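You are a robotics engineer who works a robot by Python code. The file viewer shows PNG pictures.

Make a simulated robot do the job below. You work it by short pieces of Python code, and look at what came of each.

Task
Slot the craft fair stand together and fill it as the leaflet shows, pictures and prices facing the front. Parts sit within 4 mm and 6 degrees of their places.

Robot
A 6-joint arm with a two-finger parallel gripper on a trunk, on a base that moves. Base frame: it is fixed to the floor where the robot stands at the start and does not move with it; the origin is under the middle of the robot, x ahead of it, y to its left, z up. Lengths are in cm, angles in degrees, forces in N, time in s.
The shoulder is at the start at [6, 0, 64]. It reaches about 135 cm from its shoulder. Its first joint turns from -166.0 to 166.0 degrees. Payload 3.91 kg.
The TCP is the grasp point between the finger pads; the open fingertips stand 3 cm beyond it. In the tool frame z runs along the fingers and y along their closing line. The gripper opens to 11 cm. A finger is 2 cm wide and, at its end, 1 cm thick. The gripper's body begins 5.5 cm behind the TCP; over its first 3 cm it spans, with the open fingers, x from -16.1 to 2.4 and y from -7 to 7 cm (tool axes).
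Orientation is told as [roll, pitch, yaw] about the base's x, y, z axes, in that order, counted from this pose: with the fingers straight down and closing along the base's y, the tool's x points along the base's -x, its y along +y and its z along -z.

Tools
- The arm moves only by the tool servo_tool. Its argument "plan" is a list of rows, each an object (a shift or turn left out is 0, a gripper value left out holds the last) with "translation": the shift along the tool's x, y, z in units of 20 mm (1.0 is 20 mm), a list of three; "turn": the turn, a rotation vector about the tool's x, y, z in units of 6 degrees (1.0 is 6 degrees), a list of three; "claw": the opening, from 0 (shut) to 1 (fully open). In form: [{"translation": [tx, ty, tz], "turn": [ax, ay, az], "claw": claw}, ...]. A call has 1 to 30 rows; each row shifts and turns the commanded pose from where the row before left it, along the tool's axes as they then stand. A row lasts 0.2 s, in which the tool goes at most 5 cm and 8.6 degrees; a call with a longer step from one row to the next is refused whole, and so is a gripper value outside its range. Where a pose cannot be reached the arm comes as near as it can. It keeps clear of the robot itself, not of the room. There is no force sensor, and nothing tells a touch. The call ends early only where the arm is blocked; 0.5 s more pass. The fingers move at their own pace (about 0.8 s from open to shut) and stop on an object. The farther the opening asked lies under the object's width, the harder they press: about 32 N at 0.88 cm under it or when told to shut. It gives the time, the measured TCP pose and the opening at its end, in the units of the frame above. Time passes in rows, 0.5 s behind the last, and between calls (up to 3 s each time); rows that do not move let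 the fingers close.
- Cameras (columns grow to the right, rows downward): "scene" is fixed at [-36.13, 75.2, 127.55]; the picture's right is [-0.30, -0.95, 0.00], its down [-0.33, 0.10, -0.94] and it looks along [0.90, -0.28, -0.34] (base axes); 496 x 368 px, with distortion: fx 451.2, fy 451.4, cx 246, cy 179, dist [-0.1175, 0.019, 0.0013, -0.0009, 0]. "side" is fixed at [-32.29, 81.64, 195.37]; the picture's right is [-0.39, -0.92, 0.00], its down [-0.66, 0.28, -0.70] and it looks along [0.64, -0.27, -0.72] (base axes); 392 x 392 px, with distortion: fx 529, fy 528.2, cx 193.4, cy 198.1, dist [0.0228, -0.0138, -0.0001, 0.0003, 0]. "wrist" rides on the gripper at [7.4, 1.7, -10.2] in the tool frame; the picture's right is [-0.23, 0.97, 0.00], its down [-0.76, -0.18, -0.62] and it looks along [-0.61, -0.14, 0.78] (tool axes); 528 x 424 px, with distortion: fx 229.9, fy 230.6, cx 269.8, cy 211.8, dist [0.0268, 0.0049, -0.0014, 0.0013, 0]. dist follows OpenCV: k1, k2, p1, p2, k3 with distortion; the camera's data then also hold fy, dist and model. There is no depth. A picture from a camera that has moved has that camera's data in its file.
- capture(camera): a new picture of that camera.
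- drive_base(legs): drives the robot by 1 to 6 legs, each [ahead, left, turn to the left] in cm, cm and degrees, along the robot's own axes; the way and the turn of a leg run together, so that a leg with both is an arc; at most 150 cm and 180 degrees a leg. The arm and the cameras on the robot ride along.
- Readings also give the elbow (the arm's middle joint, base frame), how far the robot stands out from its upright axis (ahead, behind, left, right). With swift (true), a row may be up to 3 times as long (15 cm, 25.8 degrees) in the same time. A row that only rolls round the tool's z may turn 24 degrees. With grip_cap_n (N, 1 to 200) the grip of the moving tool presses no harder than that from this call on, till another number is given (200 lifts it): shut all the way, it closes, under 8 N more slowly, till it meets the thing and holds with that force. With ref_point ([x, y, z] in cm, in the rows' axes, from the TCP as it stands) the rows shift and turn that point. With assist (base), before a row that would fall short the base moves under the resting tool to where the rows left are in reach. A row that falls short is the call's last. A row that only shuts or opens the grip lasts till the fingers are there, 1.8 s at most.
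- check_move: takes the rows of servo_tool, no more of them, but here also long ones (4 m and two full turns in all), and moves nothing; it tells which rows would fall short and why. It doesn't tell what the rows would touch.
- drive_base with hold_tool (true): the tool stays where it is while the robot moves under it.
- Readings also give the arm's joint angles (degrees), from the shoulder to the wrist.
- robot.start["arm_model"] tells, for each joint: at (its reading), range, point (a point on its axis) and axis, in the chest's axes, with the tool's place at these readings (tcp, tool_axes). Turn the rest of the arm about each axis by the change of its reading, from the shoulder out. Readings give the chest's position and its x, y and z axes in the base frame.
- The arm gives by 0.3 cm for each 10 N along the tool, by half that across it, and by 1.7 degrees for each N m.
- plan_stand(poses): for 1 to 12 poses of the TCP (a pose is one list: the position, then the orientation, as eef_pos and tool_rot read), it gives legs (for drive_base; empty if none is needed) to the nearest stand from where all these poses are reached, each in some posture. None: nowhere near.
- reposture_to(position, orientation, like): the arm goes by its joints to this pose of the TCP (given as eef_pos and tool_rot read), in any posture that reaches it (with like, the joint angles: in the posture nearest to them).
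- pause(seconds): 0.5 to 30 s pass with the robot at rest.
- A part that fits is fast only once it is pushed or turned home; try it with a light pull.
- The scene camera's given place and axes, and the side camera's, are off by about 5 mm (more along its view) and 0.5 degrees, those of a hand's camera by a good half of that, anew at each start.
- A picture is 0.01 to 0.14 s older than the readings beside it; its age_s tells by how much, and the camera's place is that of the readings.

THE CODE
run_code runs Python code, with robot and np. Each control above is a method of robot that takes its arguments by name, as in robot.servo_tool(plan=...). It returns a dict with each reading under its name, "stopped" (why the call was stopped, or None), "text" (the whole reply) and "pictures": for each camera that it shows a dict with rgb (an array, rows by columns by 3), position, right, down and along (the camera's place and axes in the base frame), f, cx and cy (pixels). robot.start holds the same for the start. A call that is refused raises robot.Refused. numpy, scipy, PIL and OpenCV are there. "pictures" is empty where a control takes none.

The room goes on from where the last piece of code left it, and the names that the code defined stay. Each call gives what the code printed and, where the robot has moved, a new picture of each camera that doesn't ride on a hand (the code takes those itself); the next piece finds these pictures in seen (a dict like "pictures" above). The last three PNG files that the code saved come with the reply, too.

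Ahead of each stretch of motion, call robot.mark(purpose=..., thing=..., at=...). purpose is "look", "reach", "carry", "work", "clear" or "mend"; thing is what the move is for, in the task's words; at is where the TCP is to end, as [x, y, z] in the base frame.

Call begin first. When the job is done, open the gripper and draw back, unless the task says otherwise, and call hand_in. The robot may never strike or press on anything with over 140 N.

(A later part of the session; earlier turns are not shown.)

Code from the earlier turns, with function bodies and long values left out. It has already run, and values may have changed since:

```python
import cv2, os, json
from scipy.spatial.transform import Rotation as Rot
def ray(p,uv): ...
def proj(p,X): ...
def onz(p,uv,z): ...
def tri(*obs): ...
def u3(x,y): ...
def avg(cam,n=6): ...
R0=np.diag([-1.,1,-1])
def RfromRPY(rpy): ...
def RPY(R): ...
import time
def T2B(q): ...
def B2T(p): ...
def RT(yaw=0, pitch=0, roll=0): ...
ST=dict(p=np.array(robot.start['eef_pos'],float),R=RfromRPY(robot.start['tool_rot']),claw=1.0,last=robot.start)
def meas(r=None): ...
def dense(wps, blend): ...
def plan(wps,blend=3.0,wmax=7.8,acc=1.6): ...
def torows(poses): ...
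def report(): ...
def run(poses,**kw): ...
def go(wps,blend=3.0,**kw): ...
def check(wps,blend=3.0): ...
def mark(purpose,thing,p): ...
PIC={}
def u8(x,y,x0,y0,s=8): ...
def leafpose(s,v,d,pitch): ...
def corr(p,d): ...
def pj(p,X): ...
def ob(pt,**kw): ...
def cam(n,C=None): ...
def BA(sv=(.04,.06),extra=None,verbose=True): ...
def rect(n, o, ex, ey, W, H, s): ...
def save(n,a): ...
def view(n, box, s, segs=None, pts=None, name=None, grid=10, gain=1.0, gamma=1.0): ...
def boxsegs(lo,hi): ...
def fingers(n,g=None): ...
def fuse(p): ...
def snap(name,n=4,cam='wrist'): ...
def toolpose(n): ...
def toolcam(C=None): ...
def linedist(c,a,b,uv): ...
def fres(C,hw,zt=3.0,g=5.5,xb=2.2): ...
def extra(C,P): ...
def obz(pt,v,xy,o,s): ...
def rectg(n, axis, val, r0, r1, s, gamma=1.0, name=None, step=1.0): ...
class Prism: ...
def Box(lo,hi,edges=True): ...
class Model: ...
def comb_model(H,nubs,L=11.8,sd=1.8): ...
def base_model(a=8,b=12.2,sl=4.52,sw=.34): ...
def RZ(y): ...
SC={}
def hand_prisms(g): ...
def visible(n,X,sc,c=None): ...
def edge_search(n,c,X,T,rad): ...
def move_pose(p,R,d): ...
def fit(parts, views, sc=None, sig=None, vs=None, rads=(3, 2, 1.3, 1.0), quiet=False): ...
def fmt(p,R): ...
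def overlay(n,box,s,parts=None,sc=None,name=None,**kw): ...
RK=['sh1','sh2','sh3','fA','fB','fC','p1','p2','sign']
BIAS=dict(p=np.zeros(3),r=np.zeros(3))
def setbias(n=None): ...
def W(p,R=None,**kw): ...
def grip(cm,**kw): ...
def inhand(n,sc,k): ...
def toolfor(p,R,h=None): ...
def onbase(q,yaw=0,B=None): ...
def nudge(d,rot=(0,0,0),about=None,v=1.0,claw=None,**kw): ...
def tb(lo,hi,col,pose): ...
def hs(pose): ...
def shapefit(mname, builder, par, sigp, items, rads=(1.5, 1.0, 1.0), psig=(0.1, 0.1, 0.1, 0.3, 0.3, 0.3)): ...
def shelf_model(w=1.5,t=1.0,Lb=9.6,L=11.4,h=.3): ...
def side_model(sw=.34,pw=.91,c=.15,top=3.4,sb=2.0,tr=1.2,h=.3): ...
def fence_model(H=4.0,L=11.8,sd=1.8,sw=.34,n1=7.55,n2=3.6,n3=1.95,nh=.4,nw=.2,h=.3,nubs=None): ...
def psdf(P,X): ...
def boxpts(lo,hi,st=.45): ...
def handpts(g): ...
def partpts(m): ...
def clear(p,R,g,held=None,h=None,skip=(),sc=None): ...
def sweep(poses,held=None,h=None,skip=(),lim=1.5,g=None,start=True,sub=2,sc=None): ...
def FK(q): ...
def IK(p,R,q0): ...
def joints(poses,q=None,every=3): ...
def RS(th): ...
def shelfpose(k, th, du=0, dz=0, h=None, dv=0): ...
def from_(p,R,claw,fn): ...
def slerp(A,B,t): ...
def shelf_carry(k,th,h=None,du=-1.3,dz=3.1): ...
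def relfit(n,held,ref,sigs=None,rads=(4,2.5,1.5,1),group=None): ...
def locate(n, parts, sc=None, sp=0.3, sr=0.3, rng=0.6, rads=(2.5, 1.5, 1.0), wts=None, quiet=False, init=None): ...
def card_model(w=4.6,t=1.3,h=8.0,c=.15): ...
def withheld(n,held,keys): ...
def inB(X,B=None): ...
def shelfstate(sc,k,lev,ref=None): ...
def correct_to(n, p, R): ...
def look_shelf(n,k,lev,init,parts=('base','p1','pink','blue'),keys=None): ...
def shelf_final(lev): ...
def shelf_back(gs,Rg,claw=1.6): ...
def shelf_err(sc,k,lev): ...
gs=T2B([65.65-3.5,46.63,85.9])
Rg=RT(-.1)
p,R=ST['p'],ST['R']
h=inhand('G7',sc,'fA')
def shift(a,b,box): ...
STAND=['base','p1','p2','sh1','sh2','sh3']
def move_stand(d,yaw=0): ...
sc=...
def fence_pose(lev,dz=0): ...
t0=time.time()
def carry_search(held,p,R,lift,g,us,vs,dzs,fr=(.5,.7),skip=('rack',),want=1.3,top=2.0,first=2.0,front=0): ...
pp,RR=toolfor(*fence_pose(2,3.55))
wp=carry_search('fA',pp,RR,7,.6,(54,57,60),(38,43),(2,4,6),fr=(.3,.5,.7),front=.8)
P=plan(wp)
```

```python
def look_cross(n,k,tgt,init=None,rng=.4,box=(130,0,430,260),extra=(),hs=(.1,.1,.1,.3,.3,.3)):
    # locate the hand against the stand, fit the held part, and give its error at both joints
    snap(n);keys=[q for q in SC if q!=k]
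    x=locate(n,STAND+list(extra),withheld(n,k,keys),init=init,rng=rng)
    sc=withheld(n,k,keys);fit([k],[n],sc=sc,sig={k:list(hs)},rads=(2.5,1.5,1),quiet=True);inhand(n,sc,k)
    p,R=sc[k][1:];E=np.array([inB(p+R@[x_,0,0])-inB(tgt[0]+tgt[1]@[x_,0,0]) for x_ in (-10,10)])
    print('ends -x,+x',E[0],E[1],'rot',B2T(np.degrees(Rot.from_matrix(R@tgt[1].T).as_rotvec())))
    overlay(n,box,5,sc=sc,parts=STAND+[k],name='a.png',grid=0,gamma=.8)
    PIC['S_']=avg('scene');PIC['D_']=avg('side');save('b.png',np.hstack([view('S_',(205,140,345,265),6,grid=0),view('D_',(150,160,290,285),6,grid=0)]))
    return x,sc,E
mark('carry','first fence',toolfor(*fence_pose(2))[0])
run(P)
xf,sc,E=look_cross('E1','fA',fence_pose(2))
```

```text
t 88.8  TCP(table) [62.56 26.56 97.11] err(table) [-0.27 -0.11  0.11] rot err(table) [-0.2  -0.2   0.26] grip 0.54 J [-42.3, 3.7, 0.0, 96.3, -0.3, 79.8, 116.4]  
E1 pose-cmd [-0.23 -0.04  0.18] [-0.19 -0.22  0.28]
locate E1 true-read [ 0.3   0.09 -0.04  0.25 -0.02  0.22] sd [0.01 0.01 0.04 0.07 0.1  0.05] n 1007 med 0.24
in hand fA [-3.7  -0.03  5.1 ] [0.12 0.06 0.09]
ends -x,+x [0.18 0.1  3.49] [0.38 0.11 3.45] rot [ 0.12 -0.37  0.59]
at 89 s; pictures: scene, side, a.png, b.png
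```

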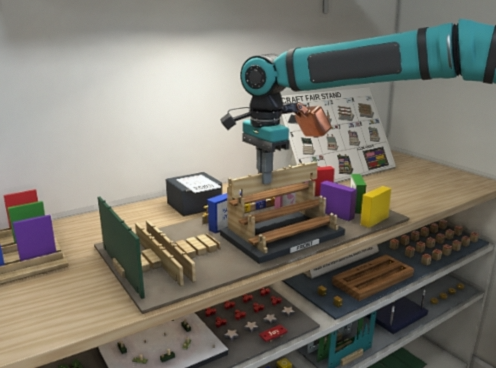

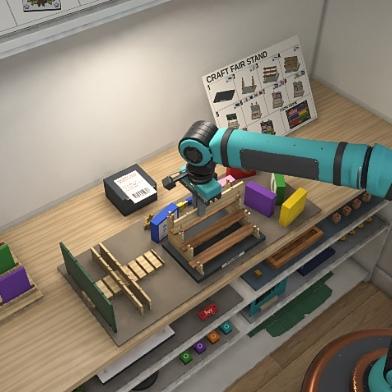

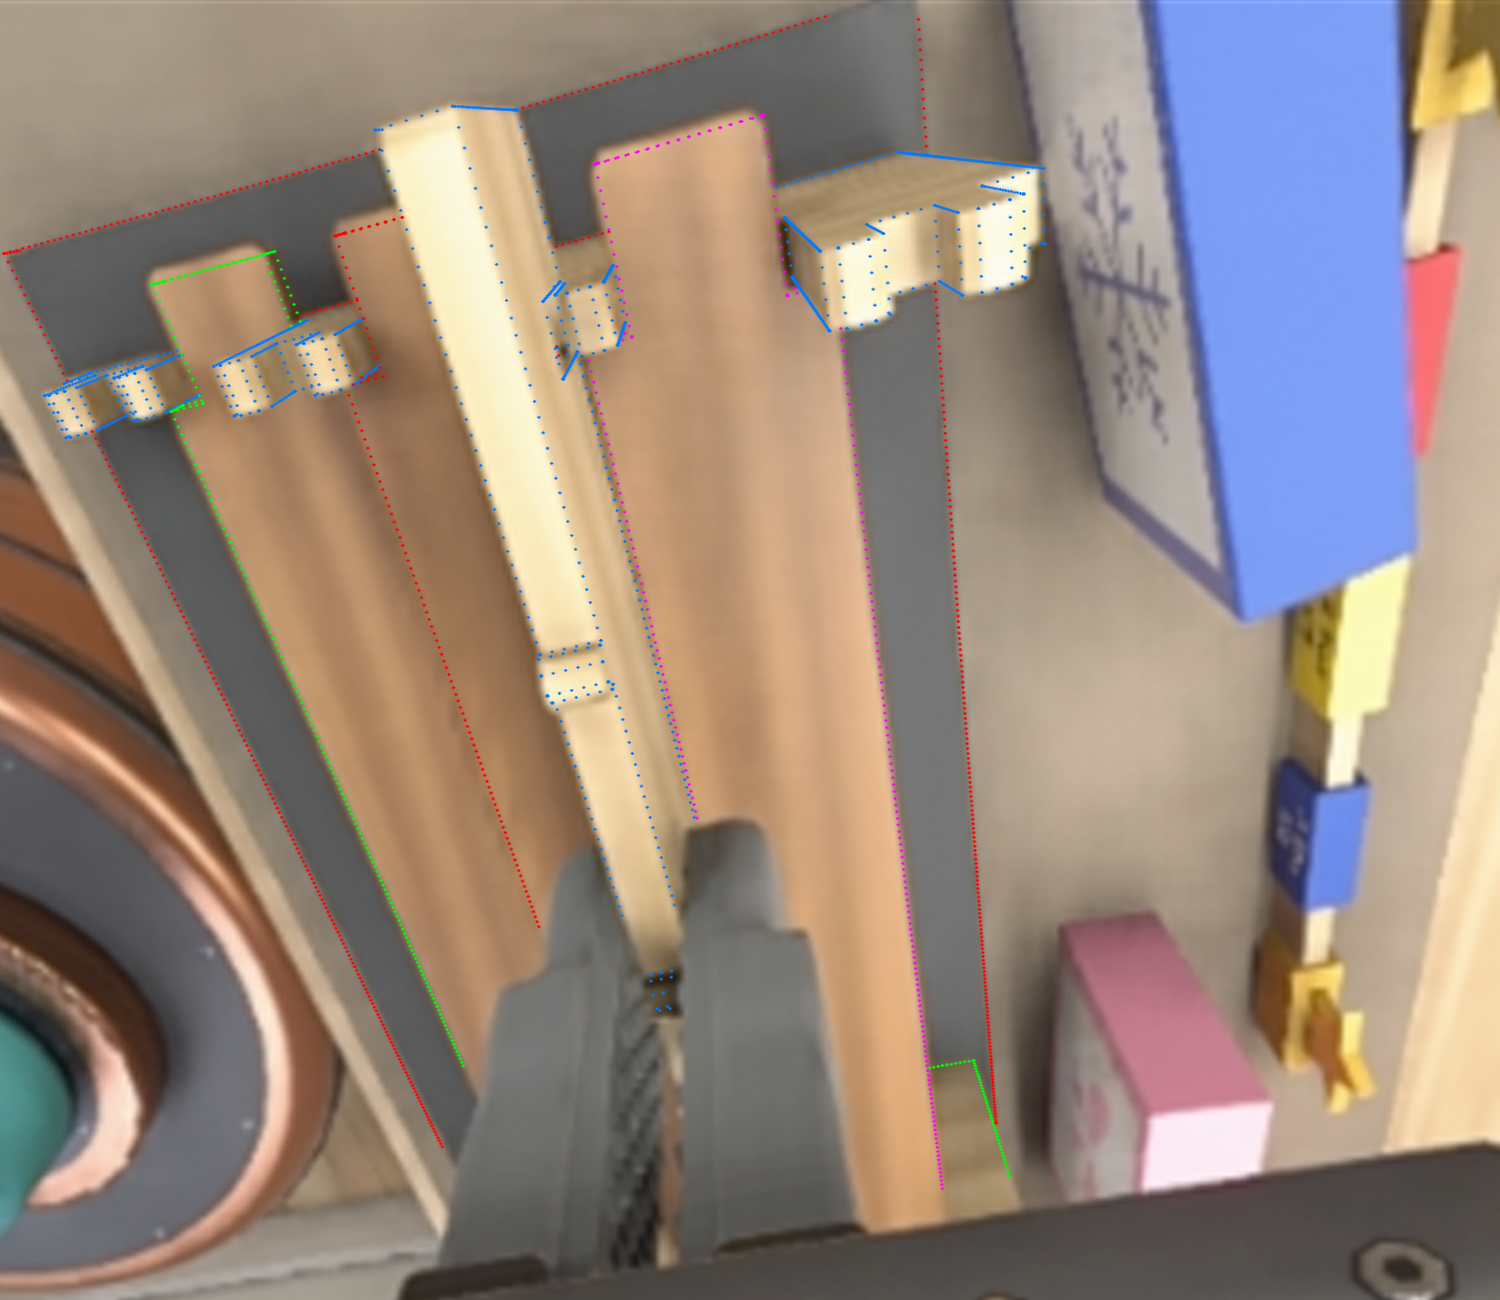

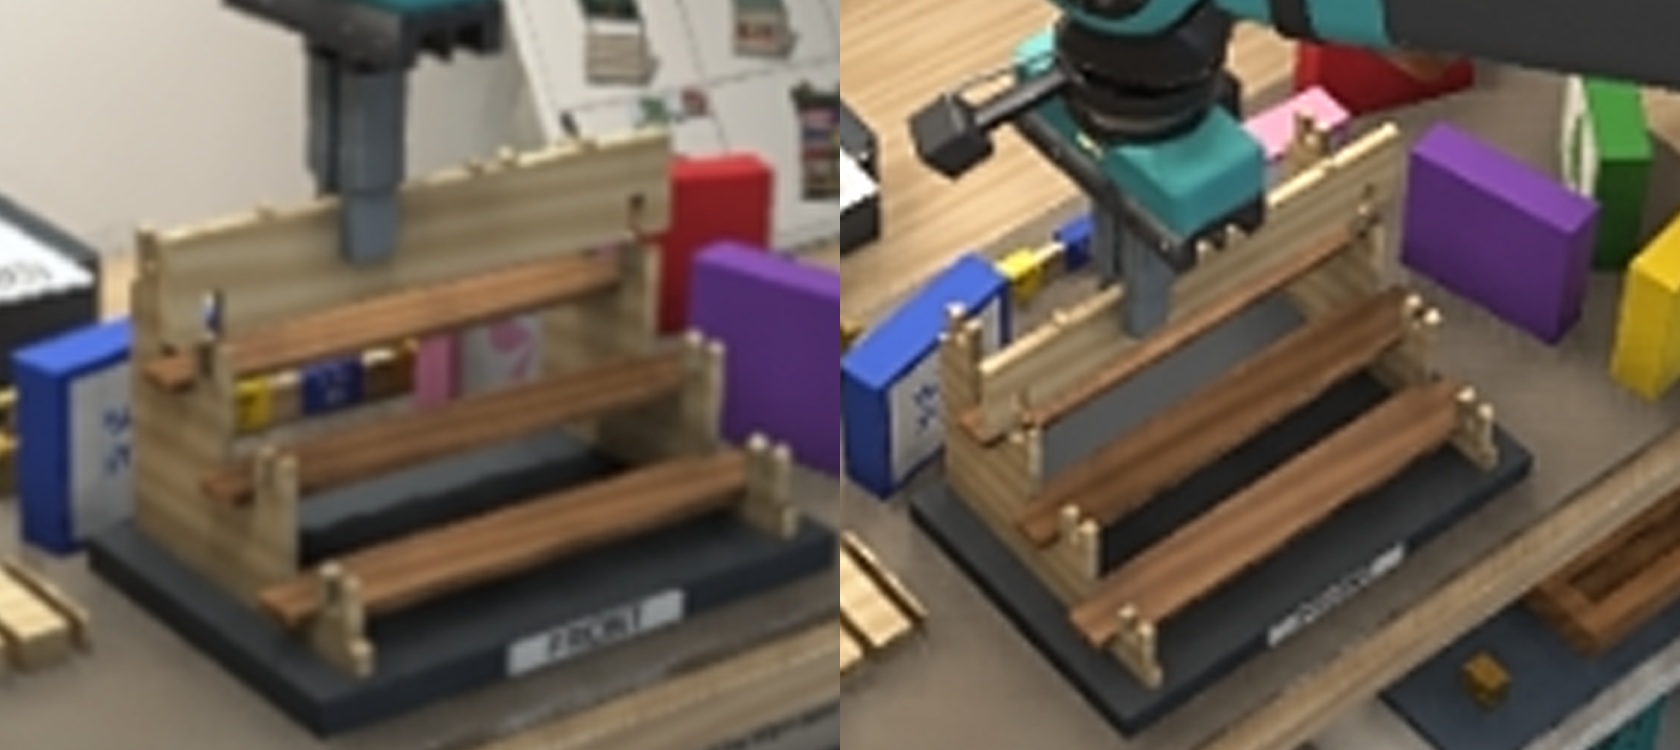

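```python
def fix_to(n,sc,k,tgt,d=(0,0,0),gain=1.0):
    # commanded pose that takes held part k from where view n saw it to tgt shifted by d
    p,R=sc[k][1:];tp,tR=toolpose(n);h=(tR.T@(p-tp),tR.T@R)
    return correct_to(n,*toolfor(tgt[0]+T2B(d),slerp(R,tgt[1],gain),h))
pc,Rc=fix_to('E1',sc,'fA',fence_pose(2),(-.03,0,2.05))
go([dict(p=pc+[0,0,1.15],R=Rc,v=.5,b=.1),dict(p=pc,v=.6)])
xf,sc,E=look_cross('E2','fA',fence_pose(2),init=xf,rng=.16)
```

```text
t 89.8  TCP(table) [62.55 26.55 95.66] err(table) [-0.04 -0.03  0.09] rot err(table) [ 0.23 -0.07  0.35] grip 0.54 J [-42.0, 3.7, 0.0, 97.8, 0.2, 78.5, 116.6]  
E2 pose-cmd [-0.07 -0.09  0.11] [ 0.22 -0.04  0.35]
locate E2 true-read [ 0.24  0.04 -0.01  0.14 -0.07  0.22] sd [0.01 0.01 0.03 0.06 0.1  0.05] n 975 med 0.22
in hand fA [-3.7  -0.04  5.1 ] [0.03 0.07 0.06]
ends -x,+x [ 0.05 -0.08  2.05] [ 0.06 -0.08  1.94] rot [0.3  0.22 0.04]
at 90 s; pictures: scene, side, a.png, b.png
```

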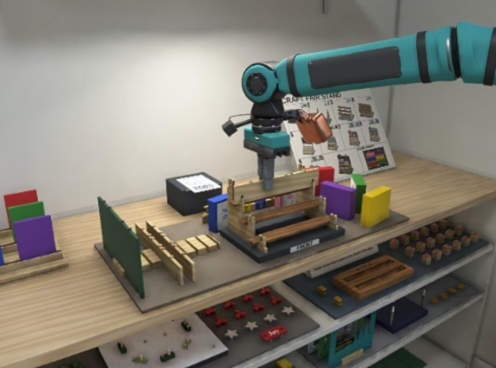

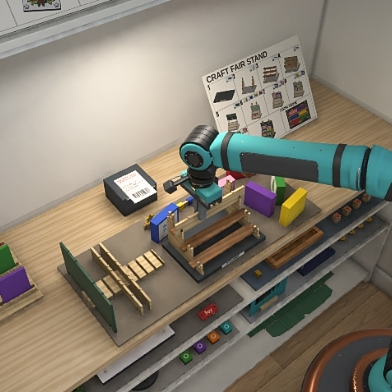

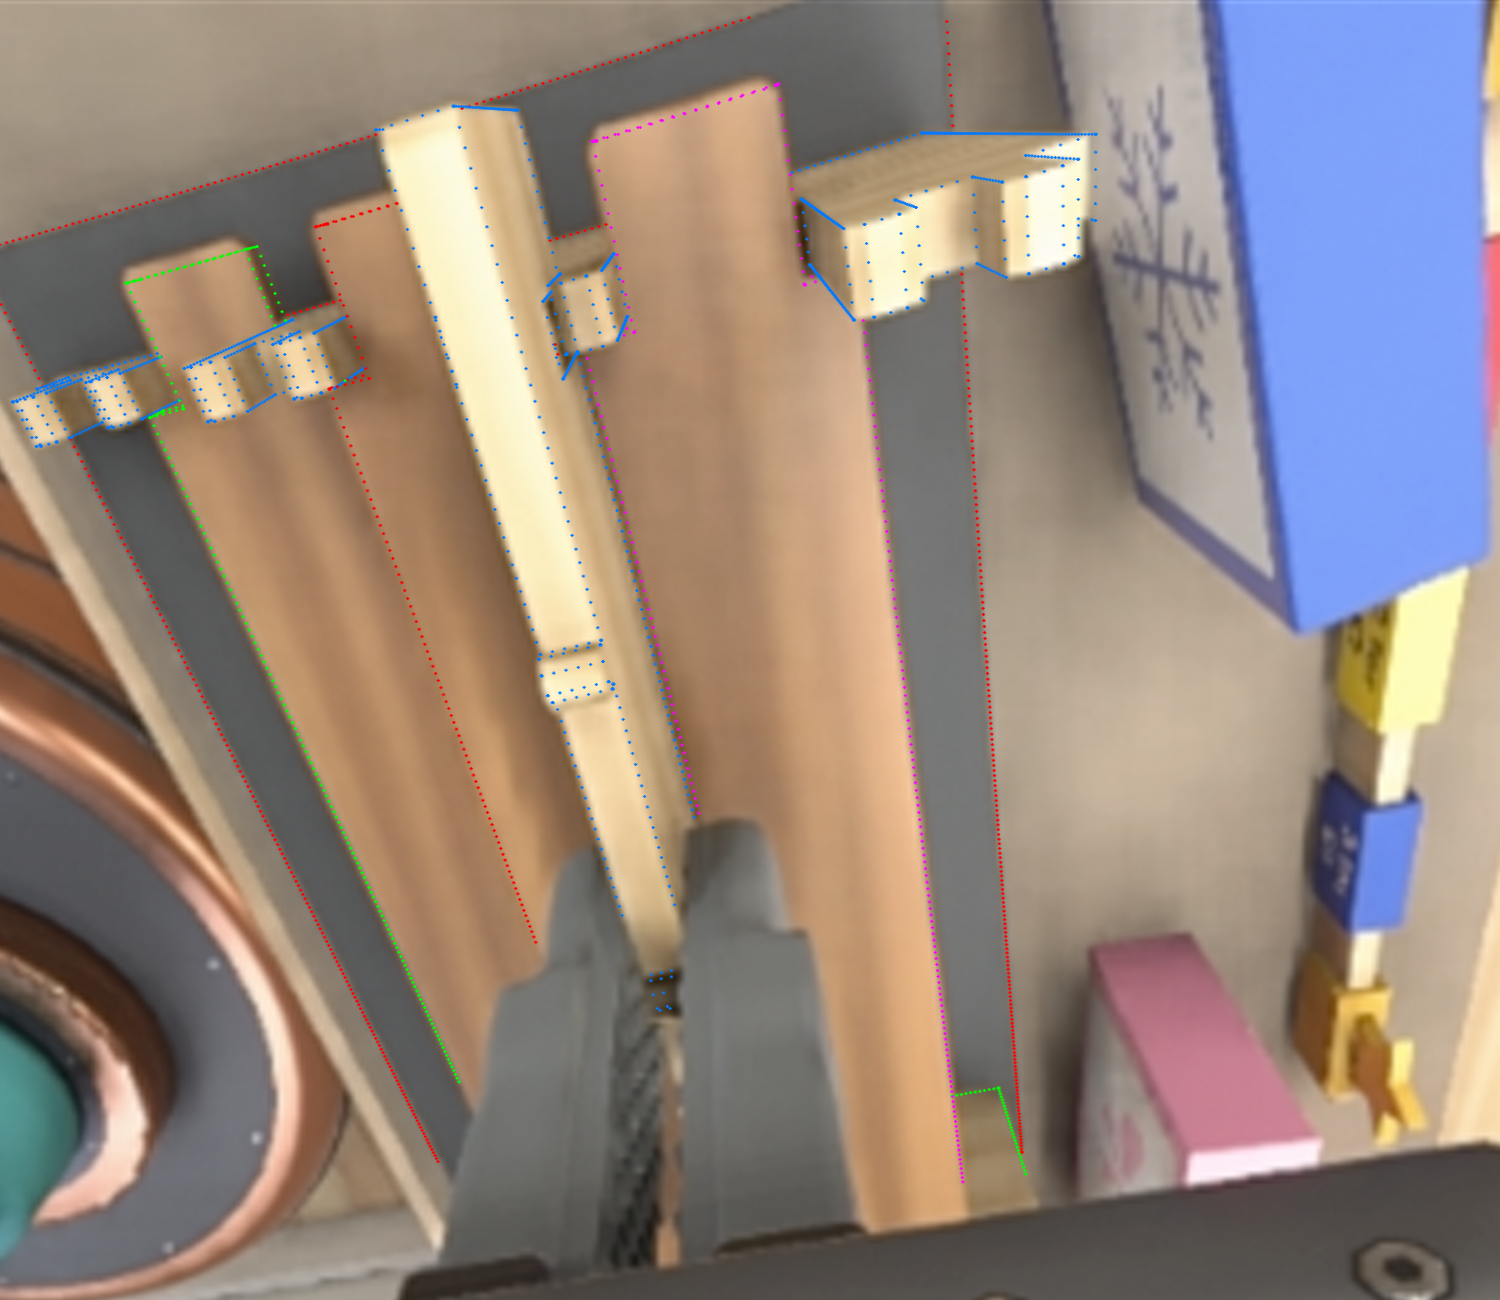

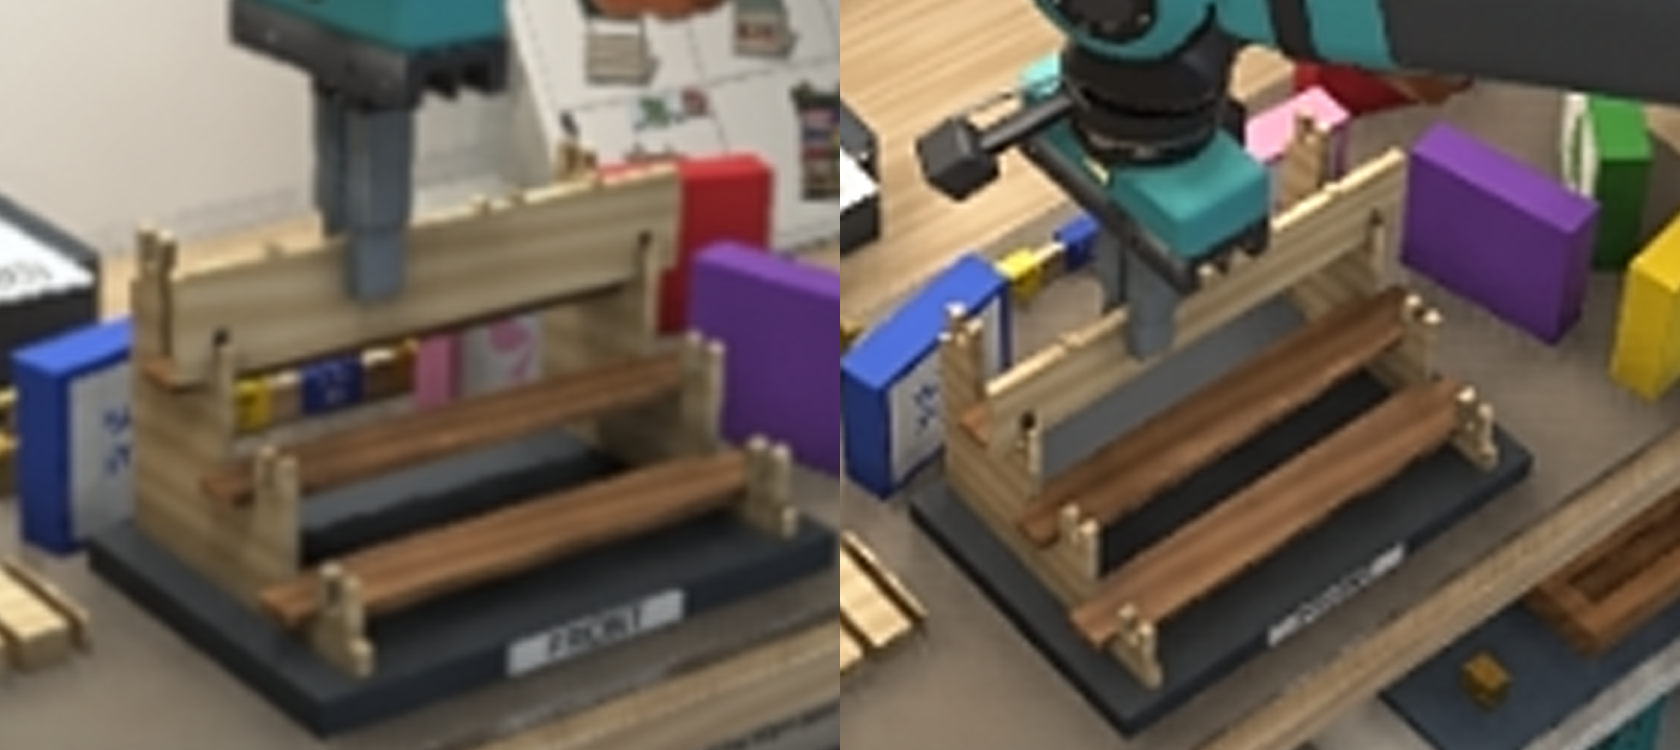

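```python
def seat(E,aim=(-.04,0),press=.25,stage=1.15):
    e=E.mean(0);p=ST['p'].copy();z0=meas()[0][2];d=np.array([aim[0]-e[0],aim[1]-e[1],0]);dz=e[2]-stage
    go([dict(p=p+T2B(d+[0,0,-.05]),v=.25,b=0),dict(p=p+T2B(d+[0,0,-dz]),v=.4)])
    got=z0-meas()[0][2];print('asked %.2f got %.2f'%(dz,got))
    if got<dz-.2: return False
    nudge((0,0,-(e[2]-got)-press),v=.5);print('total %.2f of %.2f'%(z0-meas()[0][2],e[2]));return True
mark('work','first fence',toolfor(*fence_pose(2))[0])
ok=seat(E)
xf,sc,E=look_cross('E3','fA',fence_pose(2),init=xf,rng=.16)
```

```text
t 90.7  TCP(table) [62.31 26.62 94.95] err(table) [-0.19 -0.03  0.22] rot err(table) [ 0.23 -0.17  0.35] grip 0.54 J [-42.2, 3.7, 0.0, 98.6, 0.1, 77.7, 116.7]  
asked 0.85 got 0.71
t 91.7  TCP(table) [62.38 26.63 93.9 ] err(table) [-0.11 -0.02  0.71] rot err(table) [ 0.13 -0.17  0.35] grip 0.54 J [-42.2, 3.9, 0.0, 99.5, 0.0, 76.6, 116.7]  
total 1.76 of 2.00
E3 pose-cmd [-0.12 -0.06  0.7 ] [ 0.13 -0.18  0.36]
locate E3 true-read [ 0.31  0.04 -0.07 -0.11  0.03  0.18] sd [0.01 0.01 0.03 0.06 0.09 0.05] n 903 med 0.35
in hand fA [-3.7  -0.04  5.15] [0.16 0.06 0.02]
ends -x,+x [-0.01  0.01  0.11] [-0.02  0.01  0.13] rot [-0.04  0.06 -0.03]
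at 92 s; pictures: scene, side, a.png, b.png
```

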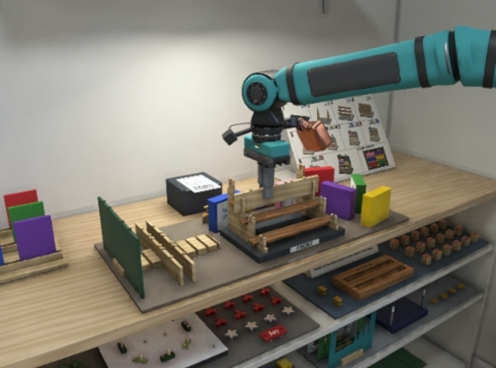

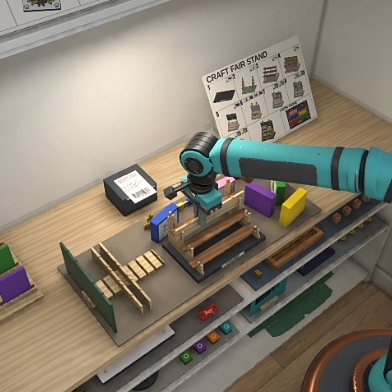

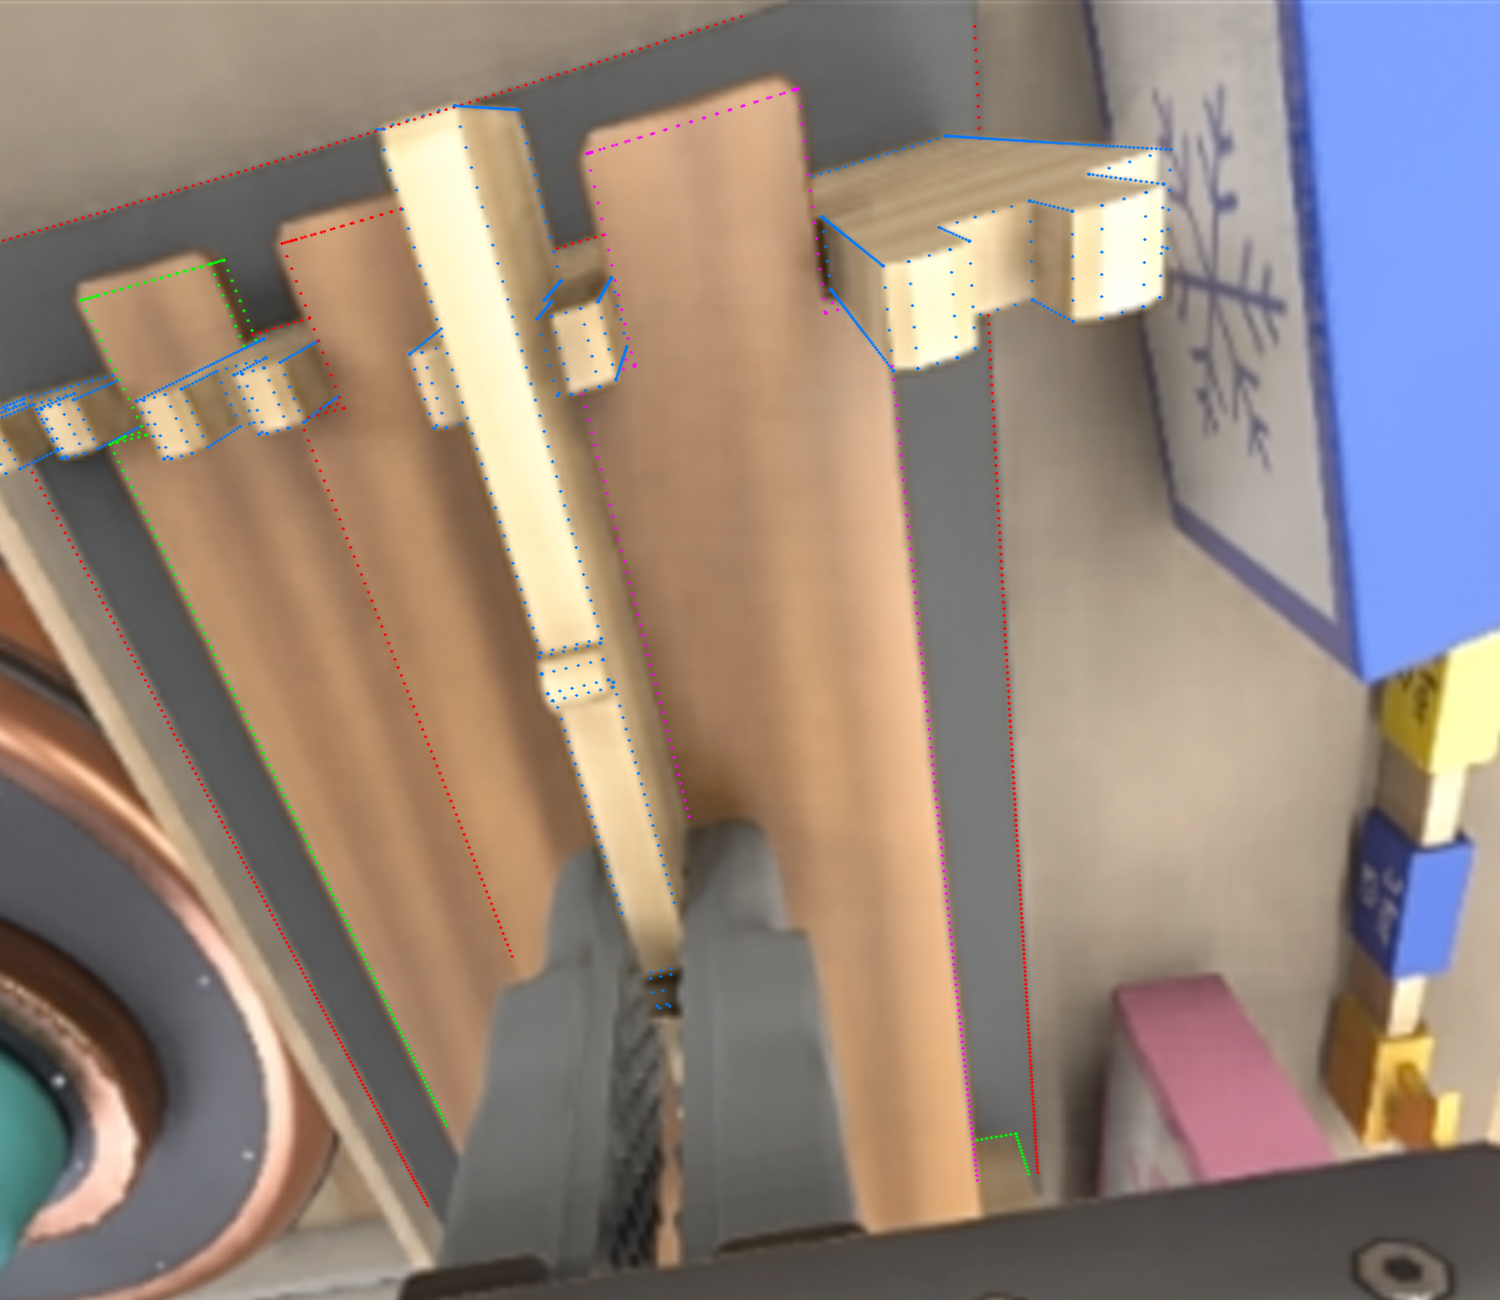

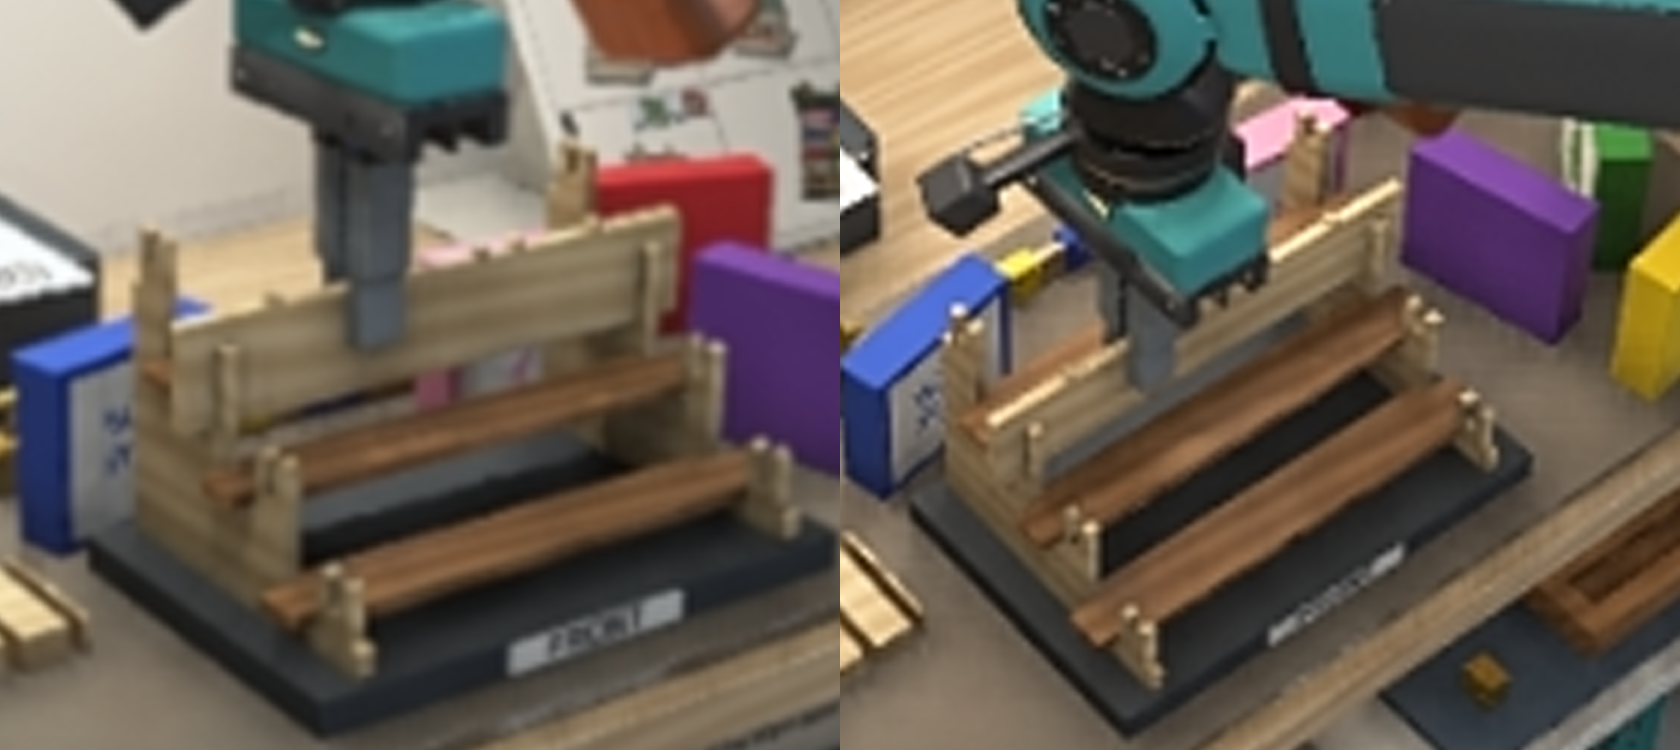

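```python
def release(op,relief=.4,n=2):
    run([(ST['p']+[0,0,relief],ST['R'],op/11)]*n)
def return_search(gs,Rg,op,us,vs,dzs,fr=(.5,),lift=3.5,top=3.5,want=1.3):
    g0=ST['p'];best=None
    for u_ in us:
        for v_ in vs:
            for dz in dzs:
                for f_ in fr:
                    wp=[dict(p=g0+[0,0,lift],v=3,b=1.),dict(p=T2B([u_,v_,max(g0[2],gs[2])+dz]),R=slerp(ST['R'],Rg,f_),b=5,claw=op/11),W(gs+[0,0,top+2],Rg,b=1.8),W(gs+[0,0,top-1],v=3,b=0),W(gs,v=1.5)]
                    P=plan(wp);m=9
                    for (q1,Q1,c1),(q2,Q2,_) in zip(P[:-1],P[1:]):
                        for q,Q in ((q1,Q1),((q1+q2)/2,slerp(Q1,Q2,.5))):
                            if np.linalg.norm((q-g0)[:2])<.3 or np.linalg.norm((q+BIAS['p']-gs)[:2])<.3: continue
                            m=min(m,min(clear(q+BIAS['p'],Q,c1*11).values()))
                        if best is not None and min(m,want)<best[0][0]: break
                    L=sum(np.linalg.norm(a[0]-b[0]) for a,b in zip(P[:-1],P[1:]))
                    s=(round(min(float(m),want),2),-len(P),-round(float(L),1),round(float(m),2))
                    if best is None or s>best[0]: best=(s,wp,(u_,v_,dz,f_))
    print('best',best[0],best[2]);return best[1]
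def fence_pose(lev,dz=0): return onbase((-6+4*lev,0,.34+3*lev+dz),-90)
mark('clear','first fence',meas()[0]+[0,0,3.5])
release(1.5);SC['fA'][1:]=fence_pose(2);STAND.append('fA')
BIAS['p']=T2B([-.25,-.1,.22]);BIAS['r']=T2B(np.radians([.1,-.2,-.1]))
gs=T2B([65.68-3.5,49.22,85.9]);wp=return_search(gs,RT(-.05),1.5,(62,),(36,40),(4,6),fr=(.5,.65));P=plan(wp);sweep(P)
mark('reach','second fence',gs)
run(P);grip(0)
snap('G8');sc={k:list(v) for k,v in SC.items()}
fit(['fB','fC'],['G8'],sc=sc,sig={k:[.15,.15,.05,.2,.1,.3] for k in RK},rads=(4,2.5,1.5,1))
h=inhand('G8',sc,'fB');HELD=(np.array([h[0][0],-.035,h[0][2]]),R0.copy())
BIAS['p']=T2B([.05,0,.12]);BIAS['r']=T2B(np.radians([.05,-.25,.5]))
pp,RR=toolfor(*fence_pose(1,3.4))
wp=carry_search('fB',pp,RR,7,.6,(54,57,60),(40,45),(2,4,6,8),fr=(.4,.6),front=.8);P=plan(wp);sweep(P,'fB',g=.6,skip=('rack',))
PIC['S4']=avg('scene');save('b.png',np.hstack([overlay('S4',(215,160,355,275),6,parts=STAND,grid=0),view('S4',(215,160,355,275),6,grid=0)]))
```

```text
t 92.5  TCP(table) [62.41 26.53 93.83] err(table) [-0.09 -0.12  0.24] rot err(table) [ 0.12 -0.17 -0.15] grip 1.44 J [-42.2, 4.0, 0.0, 99.5, 0.0, 76.6, 117.2]  
best (1.3, -17, -30.6, 1.3) (62, 36, 4, 0.65)
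17 rows; nearest: tip-fA 0.01@0.5, tip-fB 0.39@17, tip-fC 0.56@17, tip-rack 0.74@17, fing-fC 0.75@17, fing-fB 0.88@17, tip-sh1 1.37@0.5, fing-fA 1.40@0.5
t 96.3  TCP(table) [62.32 49.05 86.1 ] err(table) [-0.11 -0.27  0.42] rot err(table) [ 0.3  -0.2  -0.05] grip 1.44 J [-57.5, 17.3, 0.0, 90.4, 0.2, 72.0, 41.7]  
t 96.9  TCP(table) [62.37 49.18 85.96] err(table) [-0.06 -0.14  0.28] rot err(table) [ 0.5  -0.2   0.15] grip 0.54 J [-57.5, 17.3, 0.0, 90.5, 0.3, 71.8, 41.5]  
G8 pose-cmd [-0.09 -0.08  0.35] [ 0.5  -0.14  0.17]
fB [65.74 49.19 80.65] [ 0.09  0.1  -0.02] d [ 0.08 -0.08  0.    0.01 -0.   -0.  ] sd [0.02 0.02 0.05 0.18 0.1  0.12] {'G8': (139, 0.14)}
fC [65.72 51.83 80.71] [-0.11 -0.05 -0.08] d [ 0.07 -0.    0.    0.08  0.   -0.04] sd [0.02 0.01 0.04 0.13 0.1  0.07] {'G8': (197, 0.19)}
in hand fB [-3.4  -0.1   5.38] [-0.31  0.04 -0.24]
best (0.93, -16, 0.93) (54, 45, 8, 0.6)
16 rows; nearest: part-p1 0.32@16, part-p2 0.34@16, part-table 0.42@0.5, tip-fC 0.92@0.5, fing-fC 1.49@0.5
at 97 s; pictures: scene, side, b.png
```

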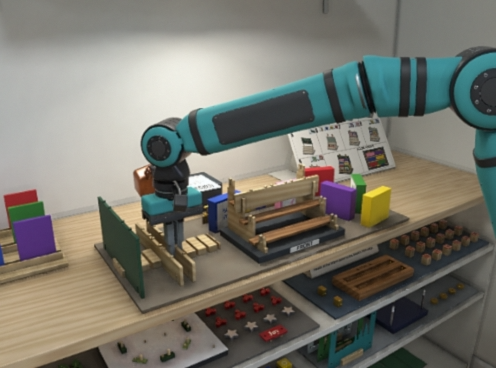

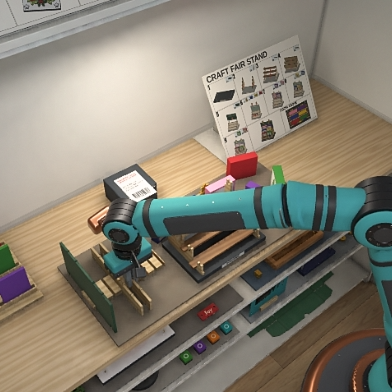

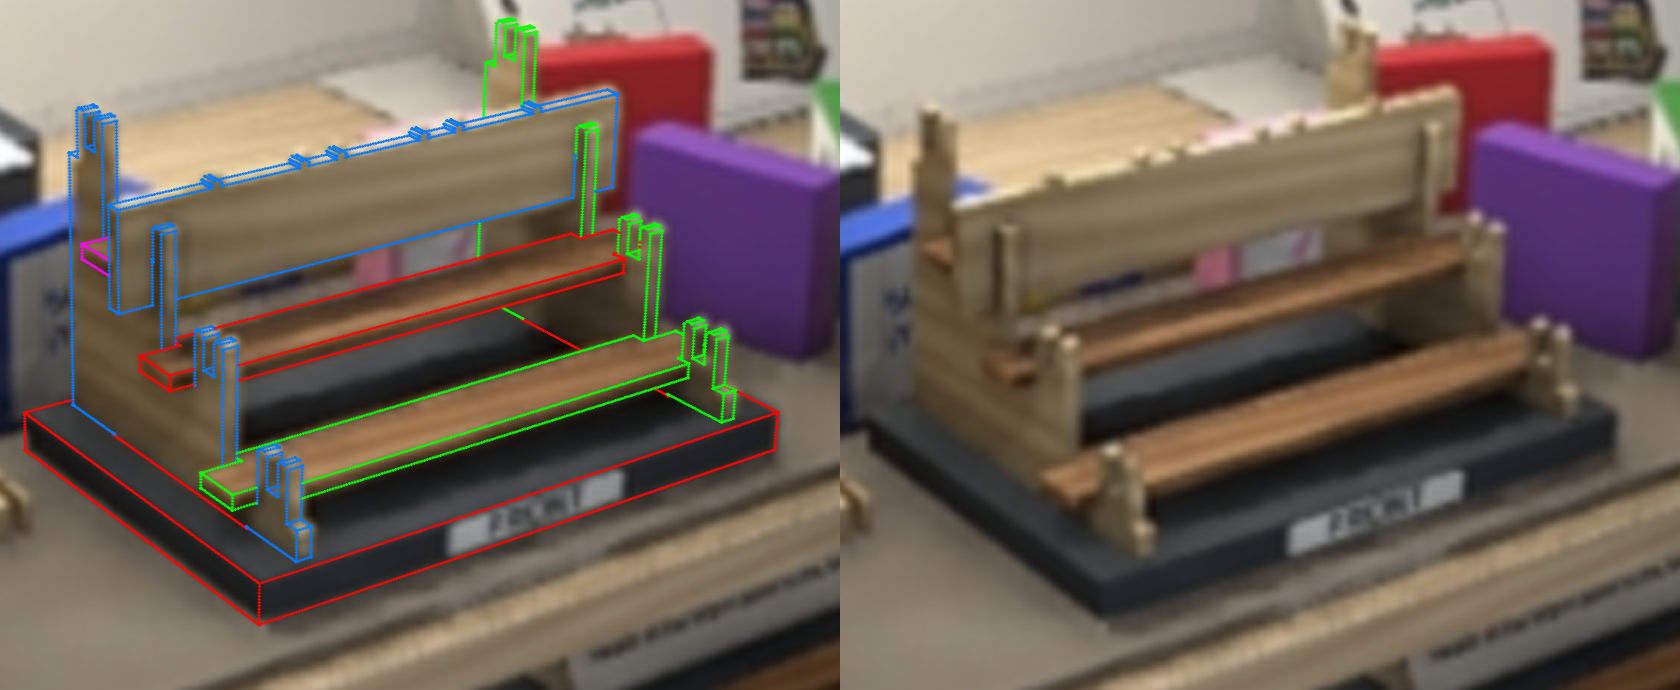

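```python
HELD=(np.array([-3.4,-.035,5.32]),R0.copy())
mark('carry','second fence',toolfor(*fence_pose(1))[0])
run(P)
xf,sc,E=look_cross('E4','fB',fence_pose(1),init=xf,rng=.24)
if np.abs(E[:,:2]).max()<.5 and E[:,2].min()>3.05:
    pc,Rc=fix_to('E4',sc,'fB',fence_pose(1),(-.03,0,1.9))
    go([dict(p=pc+[0,0,1.2],R=Rc,v=.5,b=.1),dict(p=pc,v=.6)])
    xf,sc,E=look_cross('E5','fB',fence_pose(1),init=xf,rng=.16)
```

```text
t 100.6  TCP(table) [58.45 26.08 94.58] err(table) [-0.18 -0.25  0.23] rot err(table) [0.05 0.05 0.06] grip 0.5 J [-43.5, 0.4, 0.0, 102.8, 0.1, 76.9, 118.2]  
E4 pose-cmd [-0.08 -0.18  0.23] [0.02 0.02 0.09]
locate E4 true-read [ 0.31  0.06 -0.06  0.03 -0.31  0.16] sd [0.01 0.01 0.02 0.07 0.08 0.05] n 876 med 0.24
in hand fB [-3.3  -0.04  5.17] [-0.02  0.1  -0.18]
ends -x,+x [ 0.24 -0.02  3.67] [ 0.09 -0.02  3.64] rot [ 0.1  -0.02 -0.42]
t 101.9  TCP(table) [58.37 26.15 92.78] err(table) [-0.03 -0.2   0.2 ] rot err(table) [0.05 0.03 0.04] grip 0.5 J [-43.7, 0.6, 0.0, 104.5, 0.1, 75.1, 118.0]  
E5 pose-cmd [-0.1  -0.09  0.16] [ 0.06 -0.02  0.12]
locate E5 true-read [ 0.3  -0.05 -0.07  0.81 -0.35  0.24] sd [0.01 0.01 0.02 0.1  0.08 0.06] n 757 med 0.29
in hand fB [-3.33 -0.02  5.2 ] [ 0.16  0.1  -0.12]
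ends -x,+x [-0.05  0.02  1.88] [0.   0.02 1.6 ] rot [ 0.82 -0.26  0.16]
at 102 s; pictures: scene, side, a.png, b.png
```

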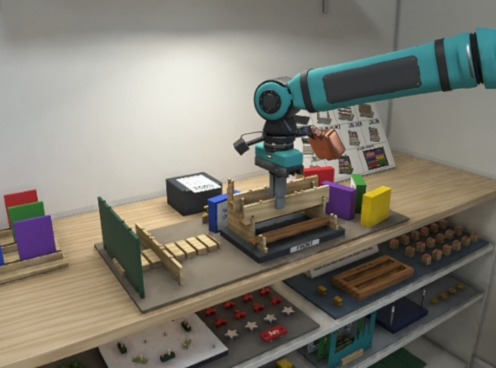

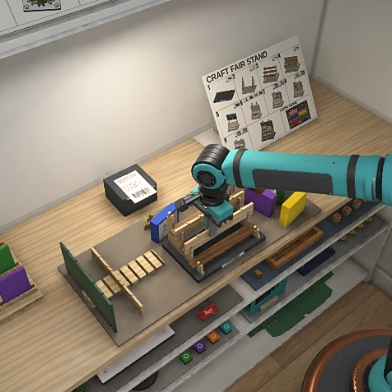

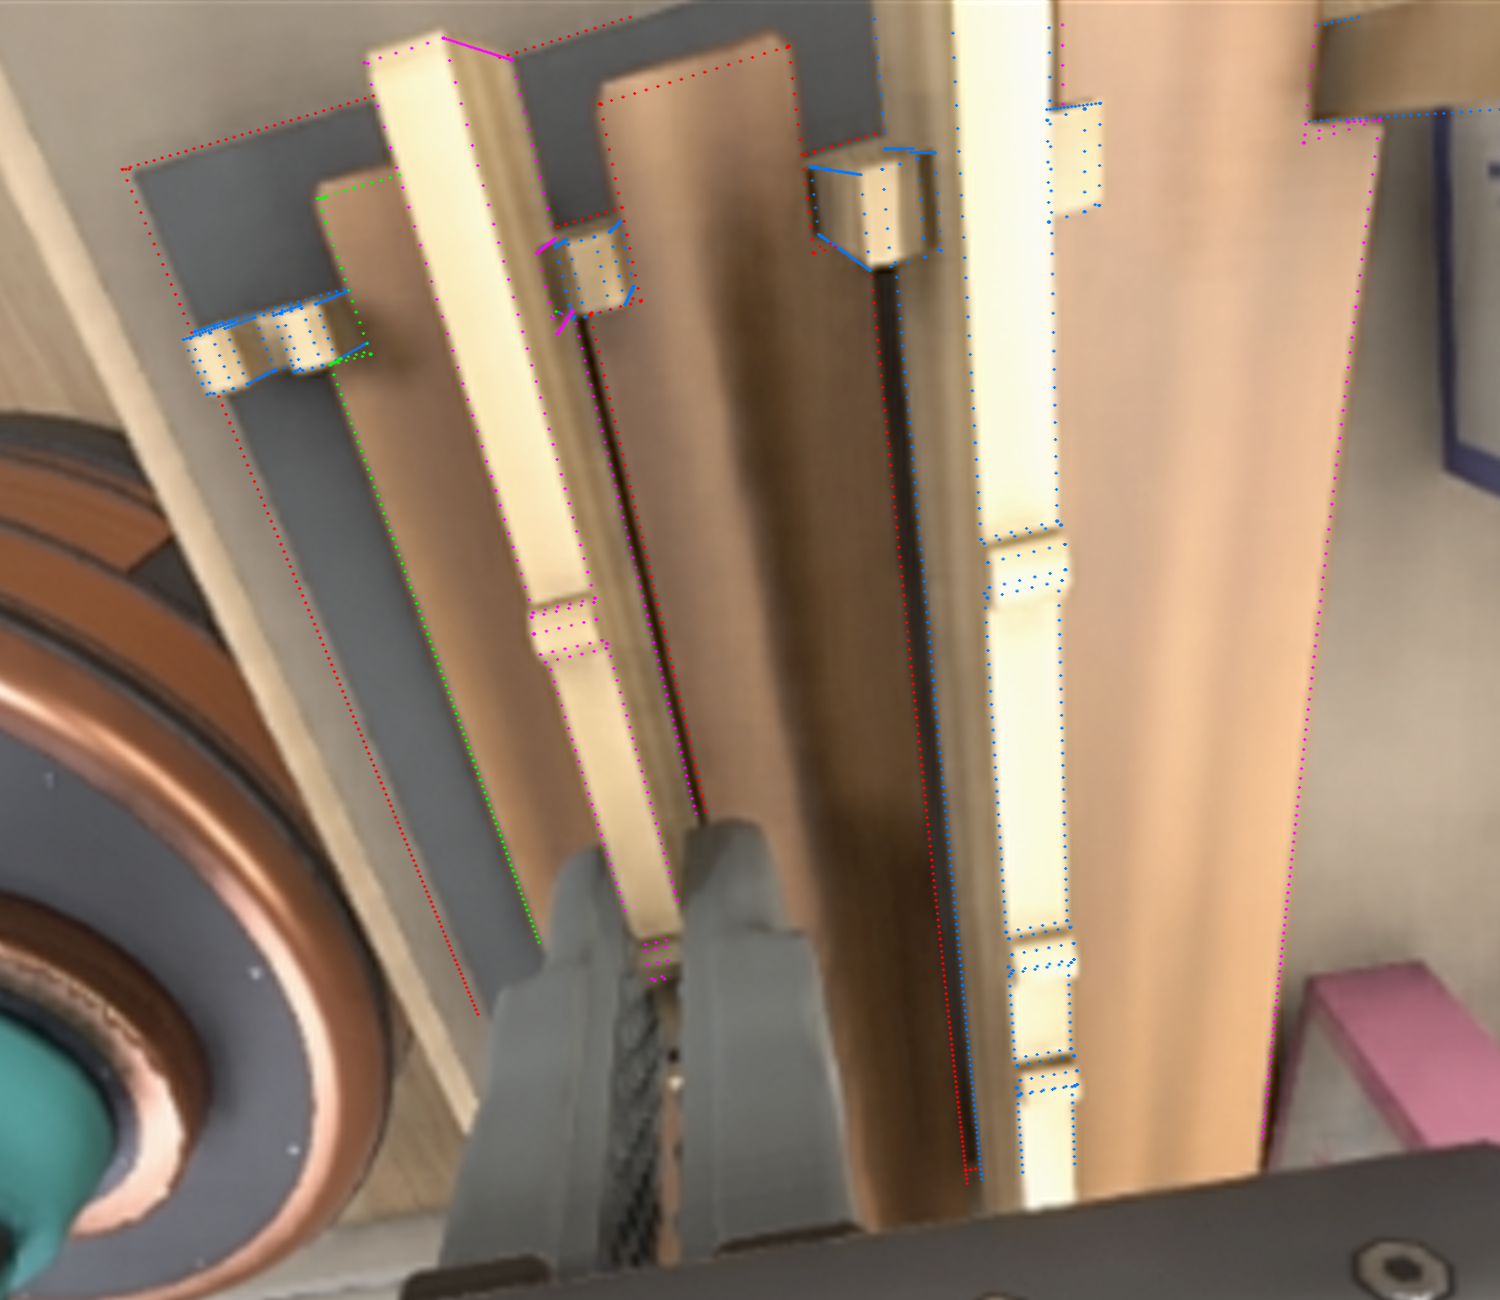

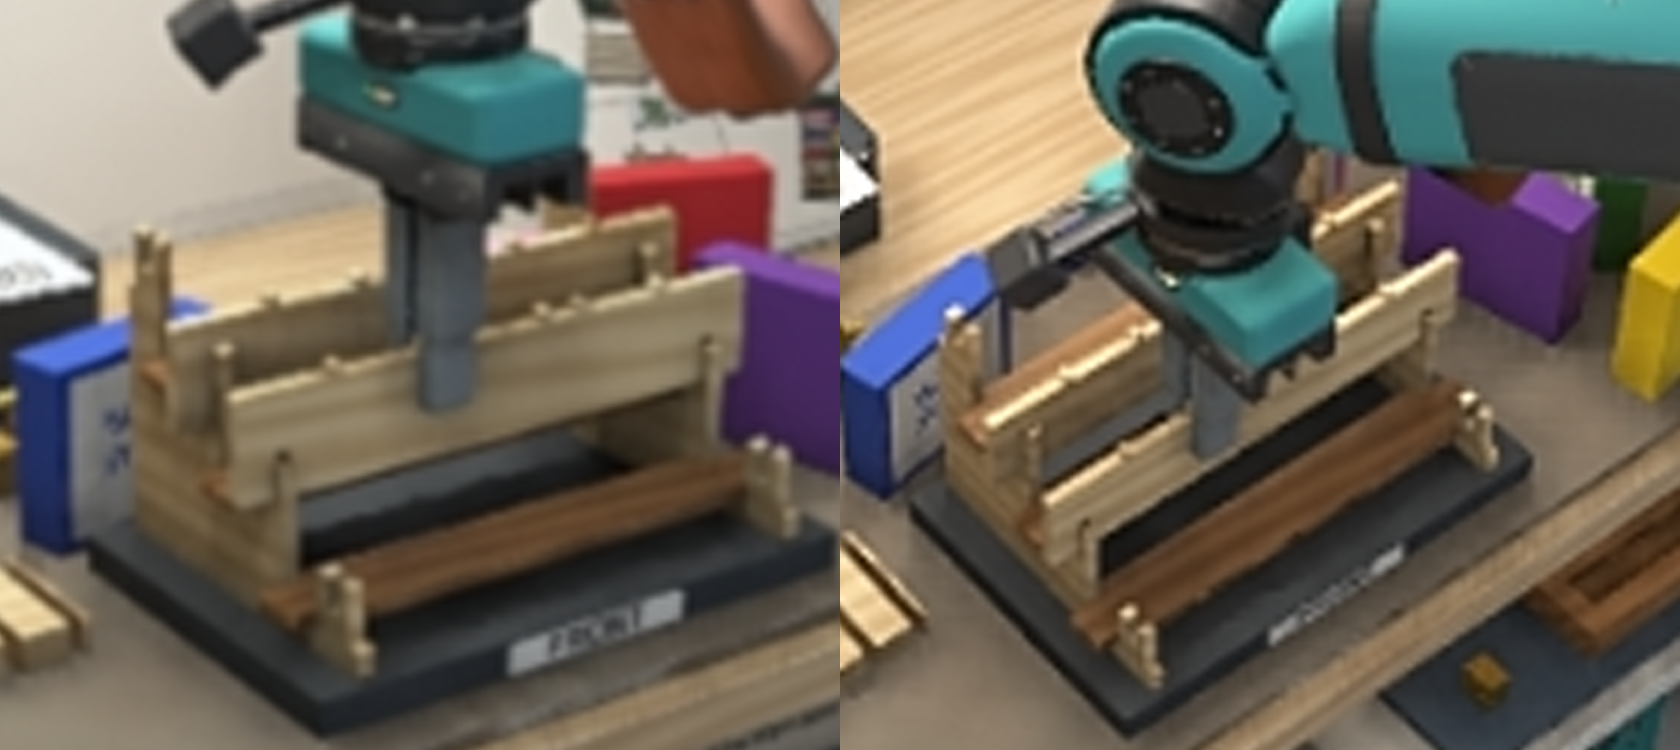

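```python
E[:,2]=1.85;E[:,0]=-.03
mark('work','second fence',toolfor(*fence_pose(1))[0])
ok=seat(E,press=.15,stage=1.0)
xf=np.array([.3,.05,-.06,.05,-.1,.18])
_loc=locate
def locate(n,parts,sc=None,**kw):
    kw.setdefault('sr',.12);return _loc(n,parts,sc,**kw)
HELD=(np.array([-3.32,-.035,5.2]),R0.copy())
x_,sc,E=look_cross('E6','fB',fence_pose(1),init=xf,rng=.16)
```

```text
t 102.9  TCP(table) [58.36 26.27 91.91] err(table) [-0.04 -0.06  0.18] rot err(table) [ 0.15 -0.07  0.04] grip 0.5 J [-43.7, 0.7, 0.0, 105.3, 0.0, 74.1, 118.0]  
asked 0.85 got 0.87
t 103.7  TCP(table) [58.4  26.2  91.01] err(table) [ 0.   -0.13  0.41] rot err(table) [ 0.15 -0.27  0.04] grip 0.5 J [-43.6, 0.8, 0.0, 106.1, 0.0, 72.9, 118.0]  
total 1.77 of 1.85
E6 pose-cmd [-0.02 -0.16  0.47] [ 0.13 -0.32  0.06]
locate E6 true-read [ 0.27  0.08 -0.09  0.09 -0.2   0.14] sd [0.01 0.01 0.02 0.07 0.06 0.05] n 660 med 0.32
in hand fB [-3.31 -0.01  5.12] [ 0.01  0.03 -0.13]
ends -x,+x [0.03 0.03 0.19] [0.03 0.03 0.15] rot [ 0.1  -0.27  0.  ]
at 104 s; pictures: scene, side, a.png, b.png
```

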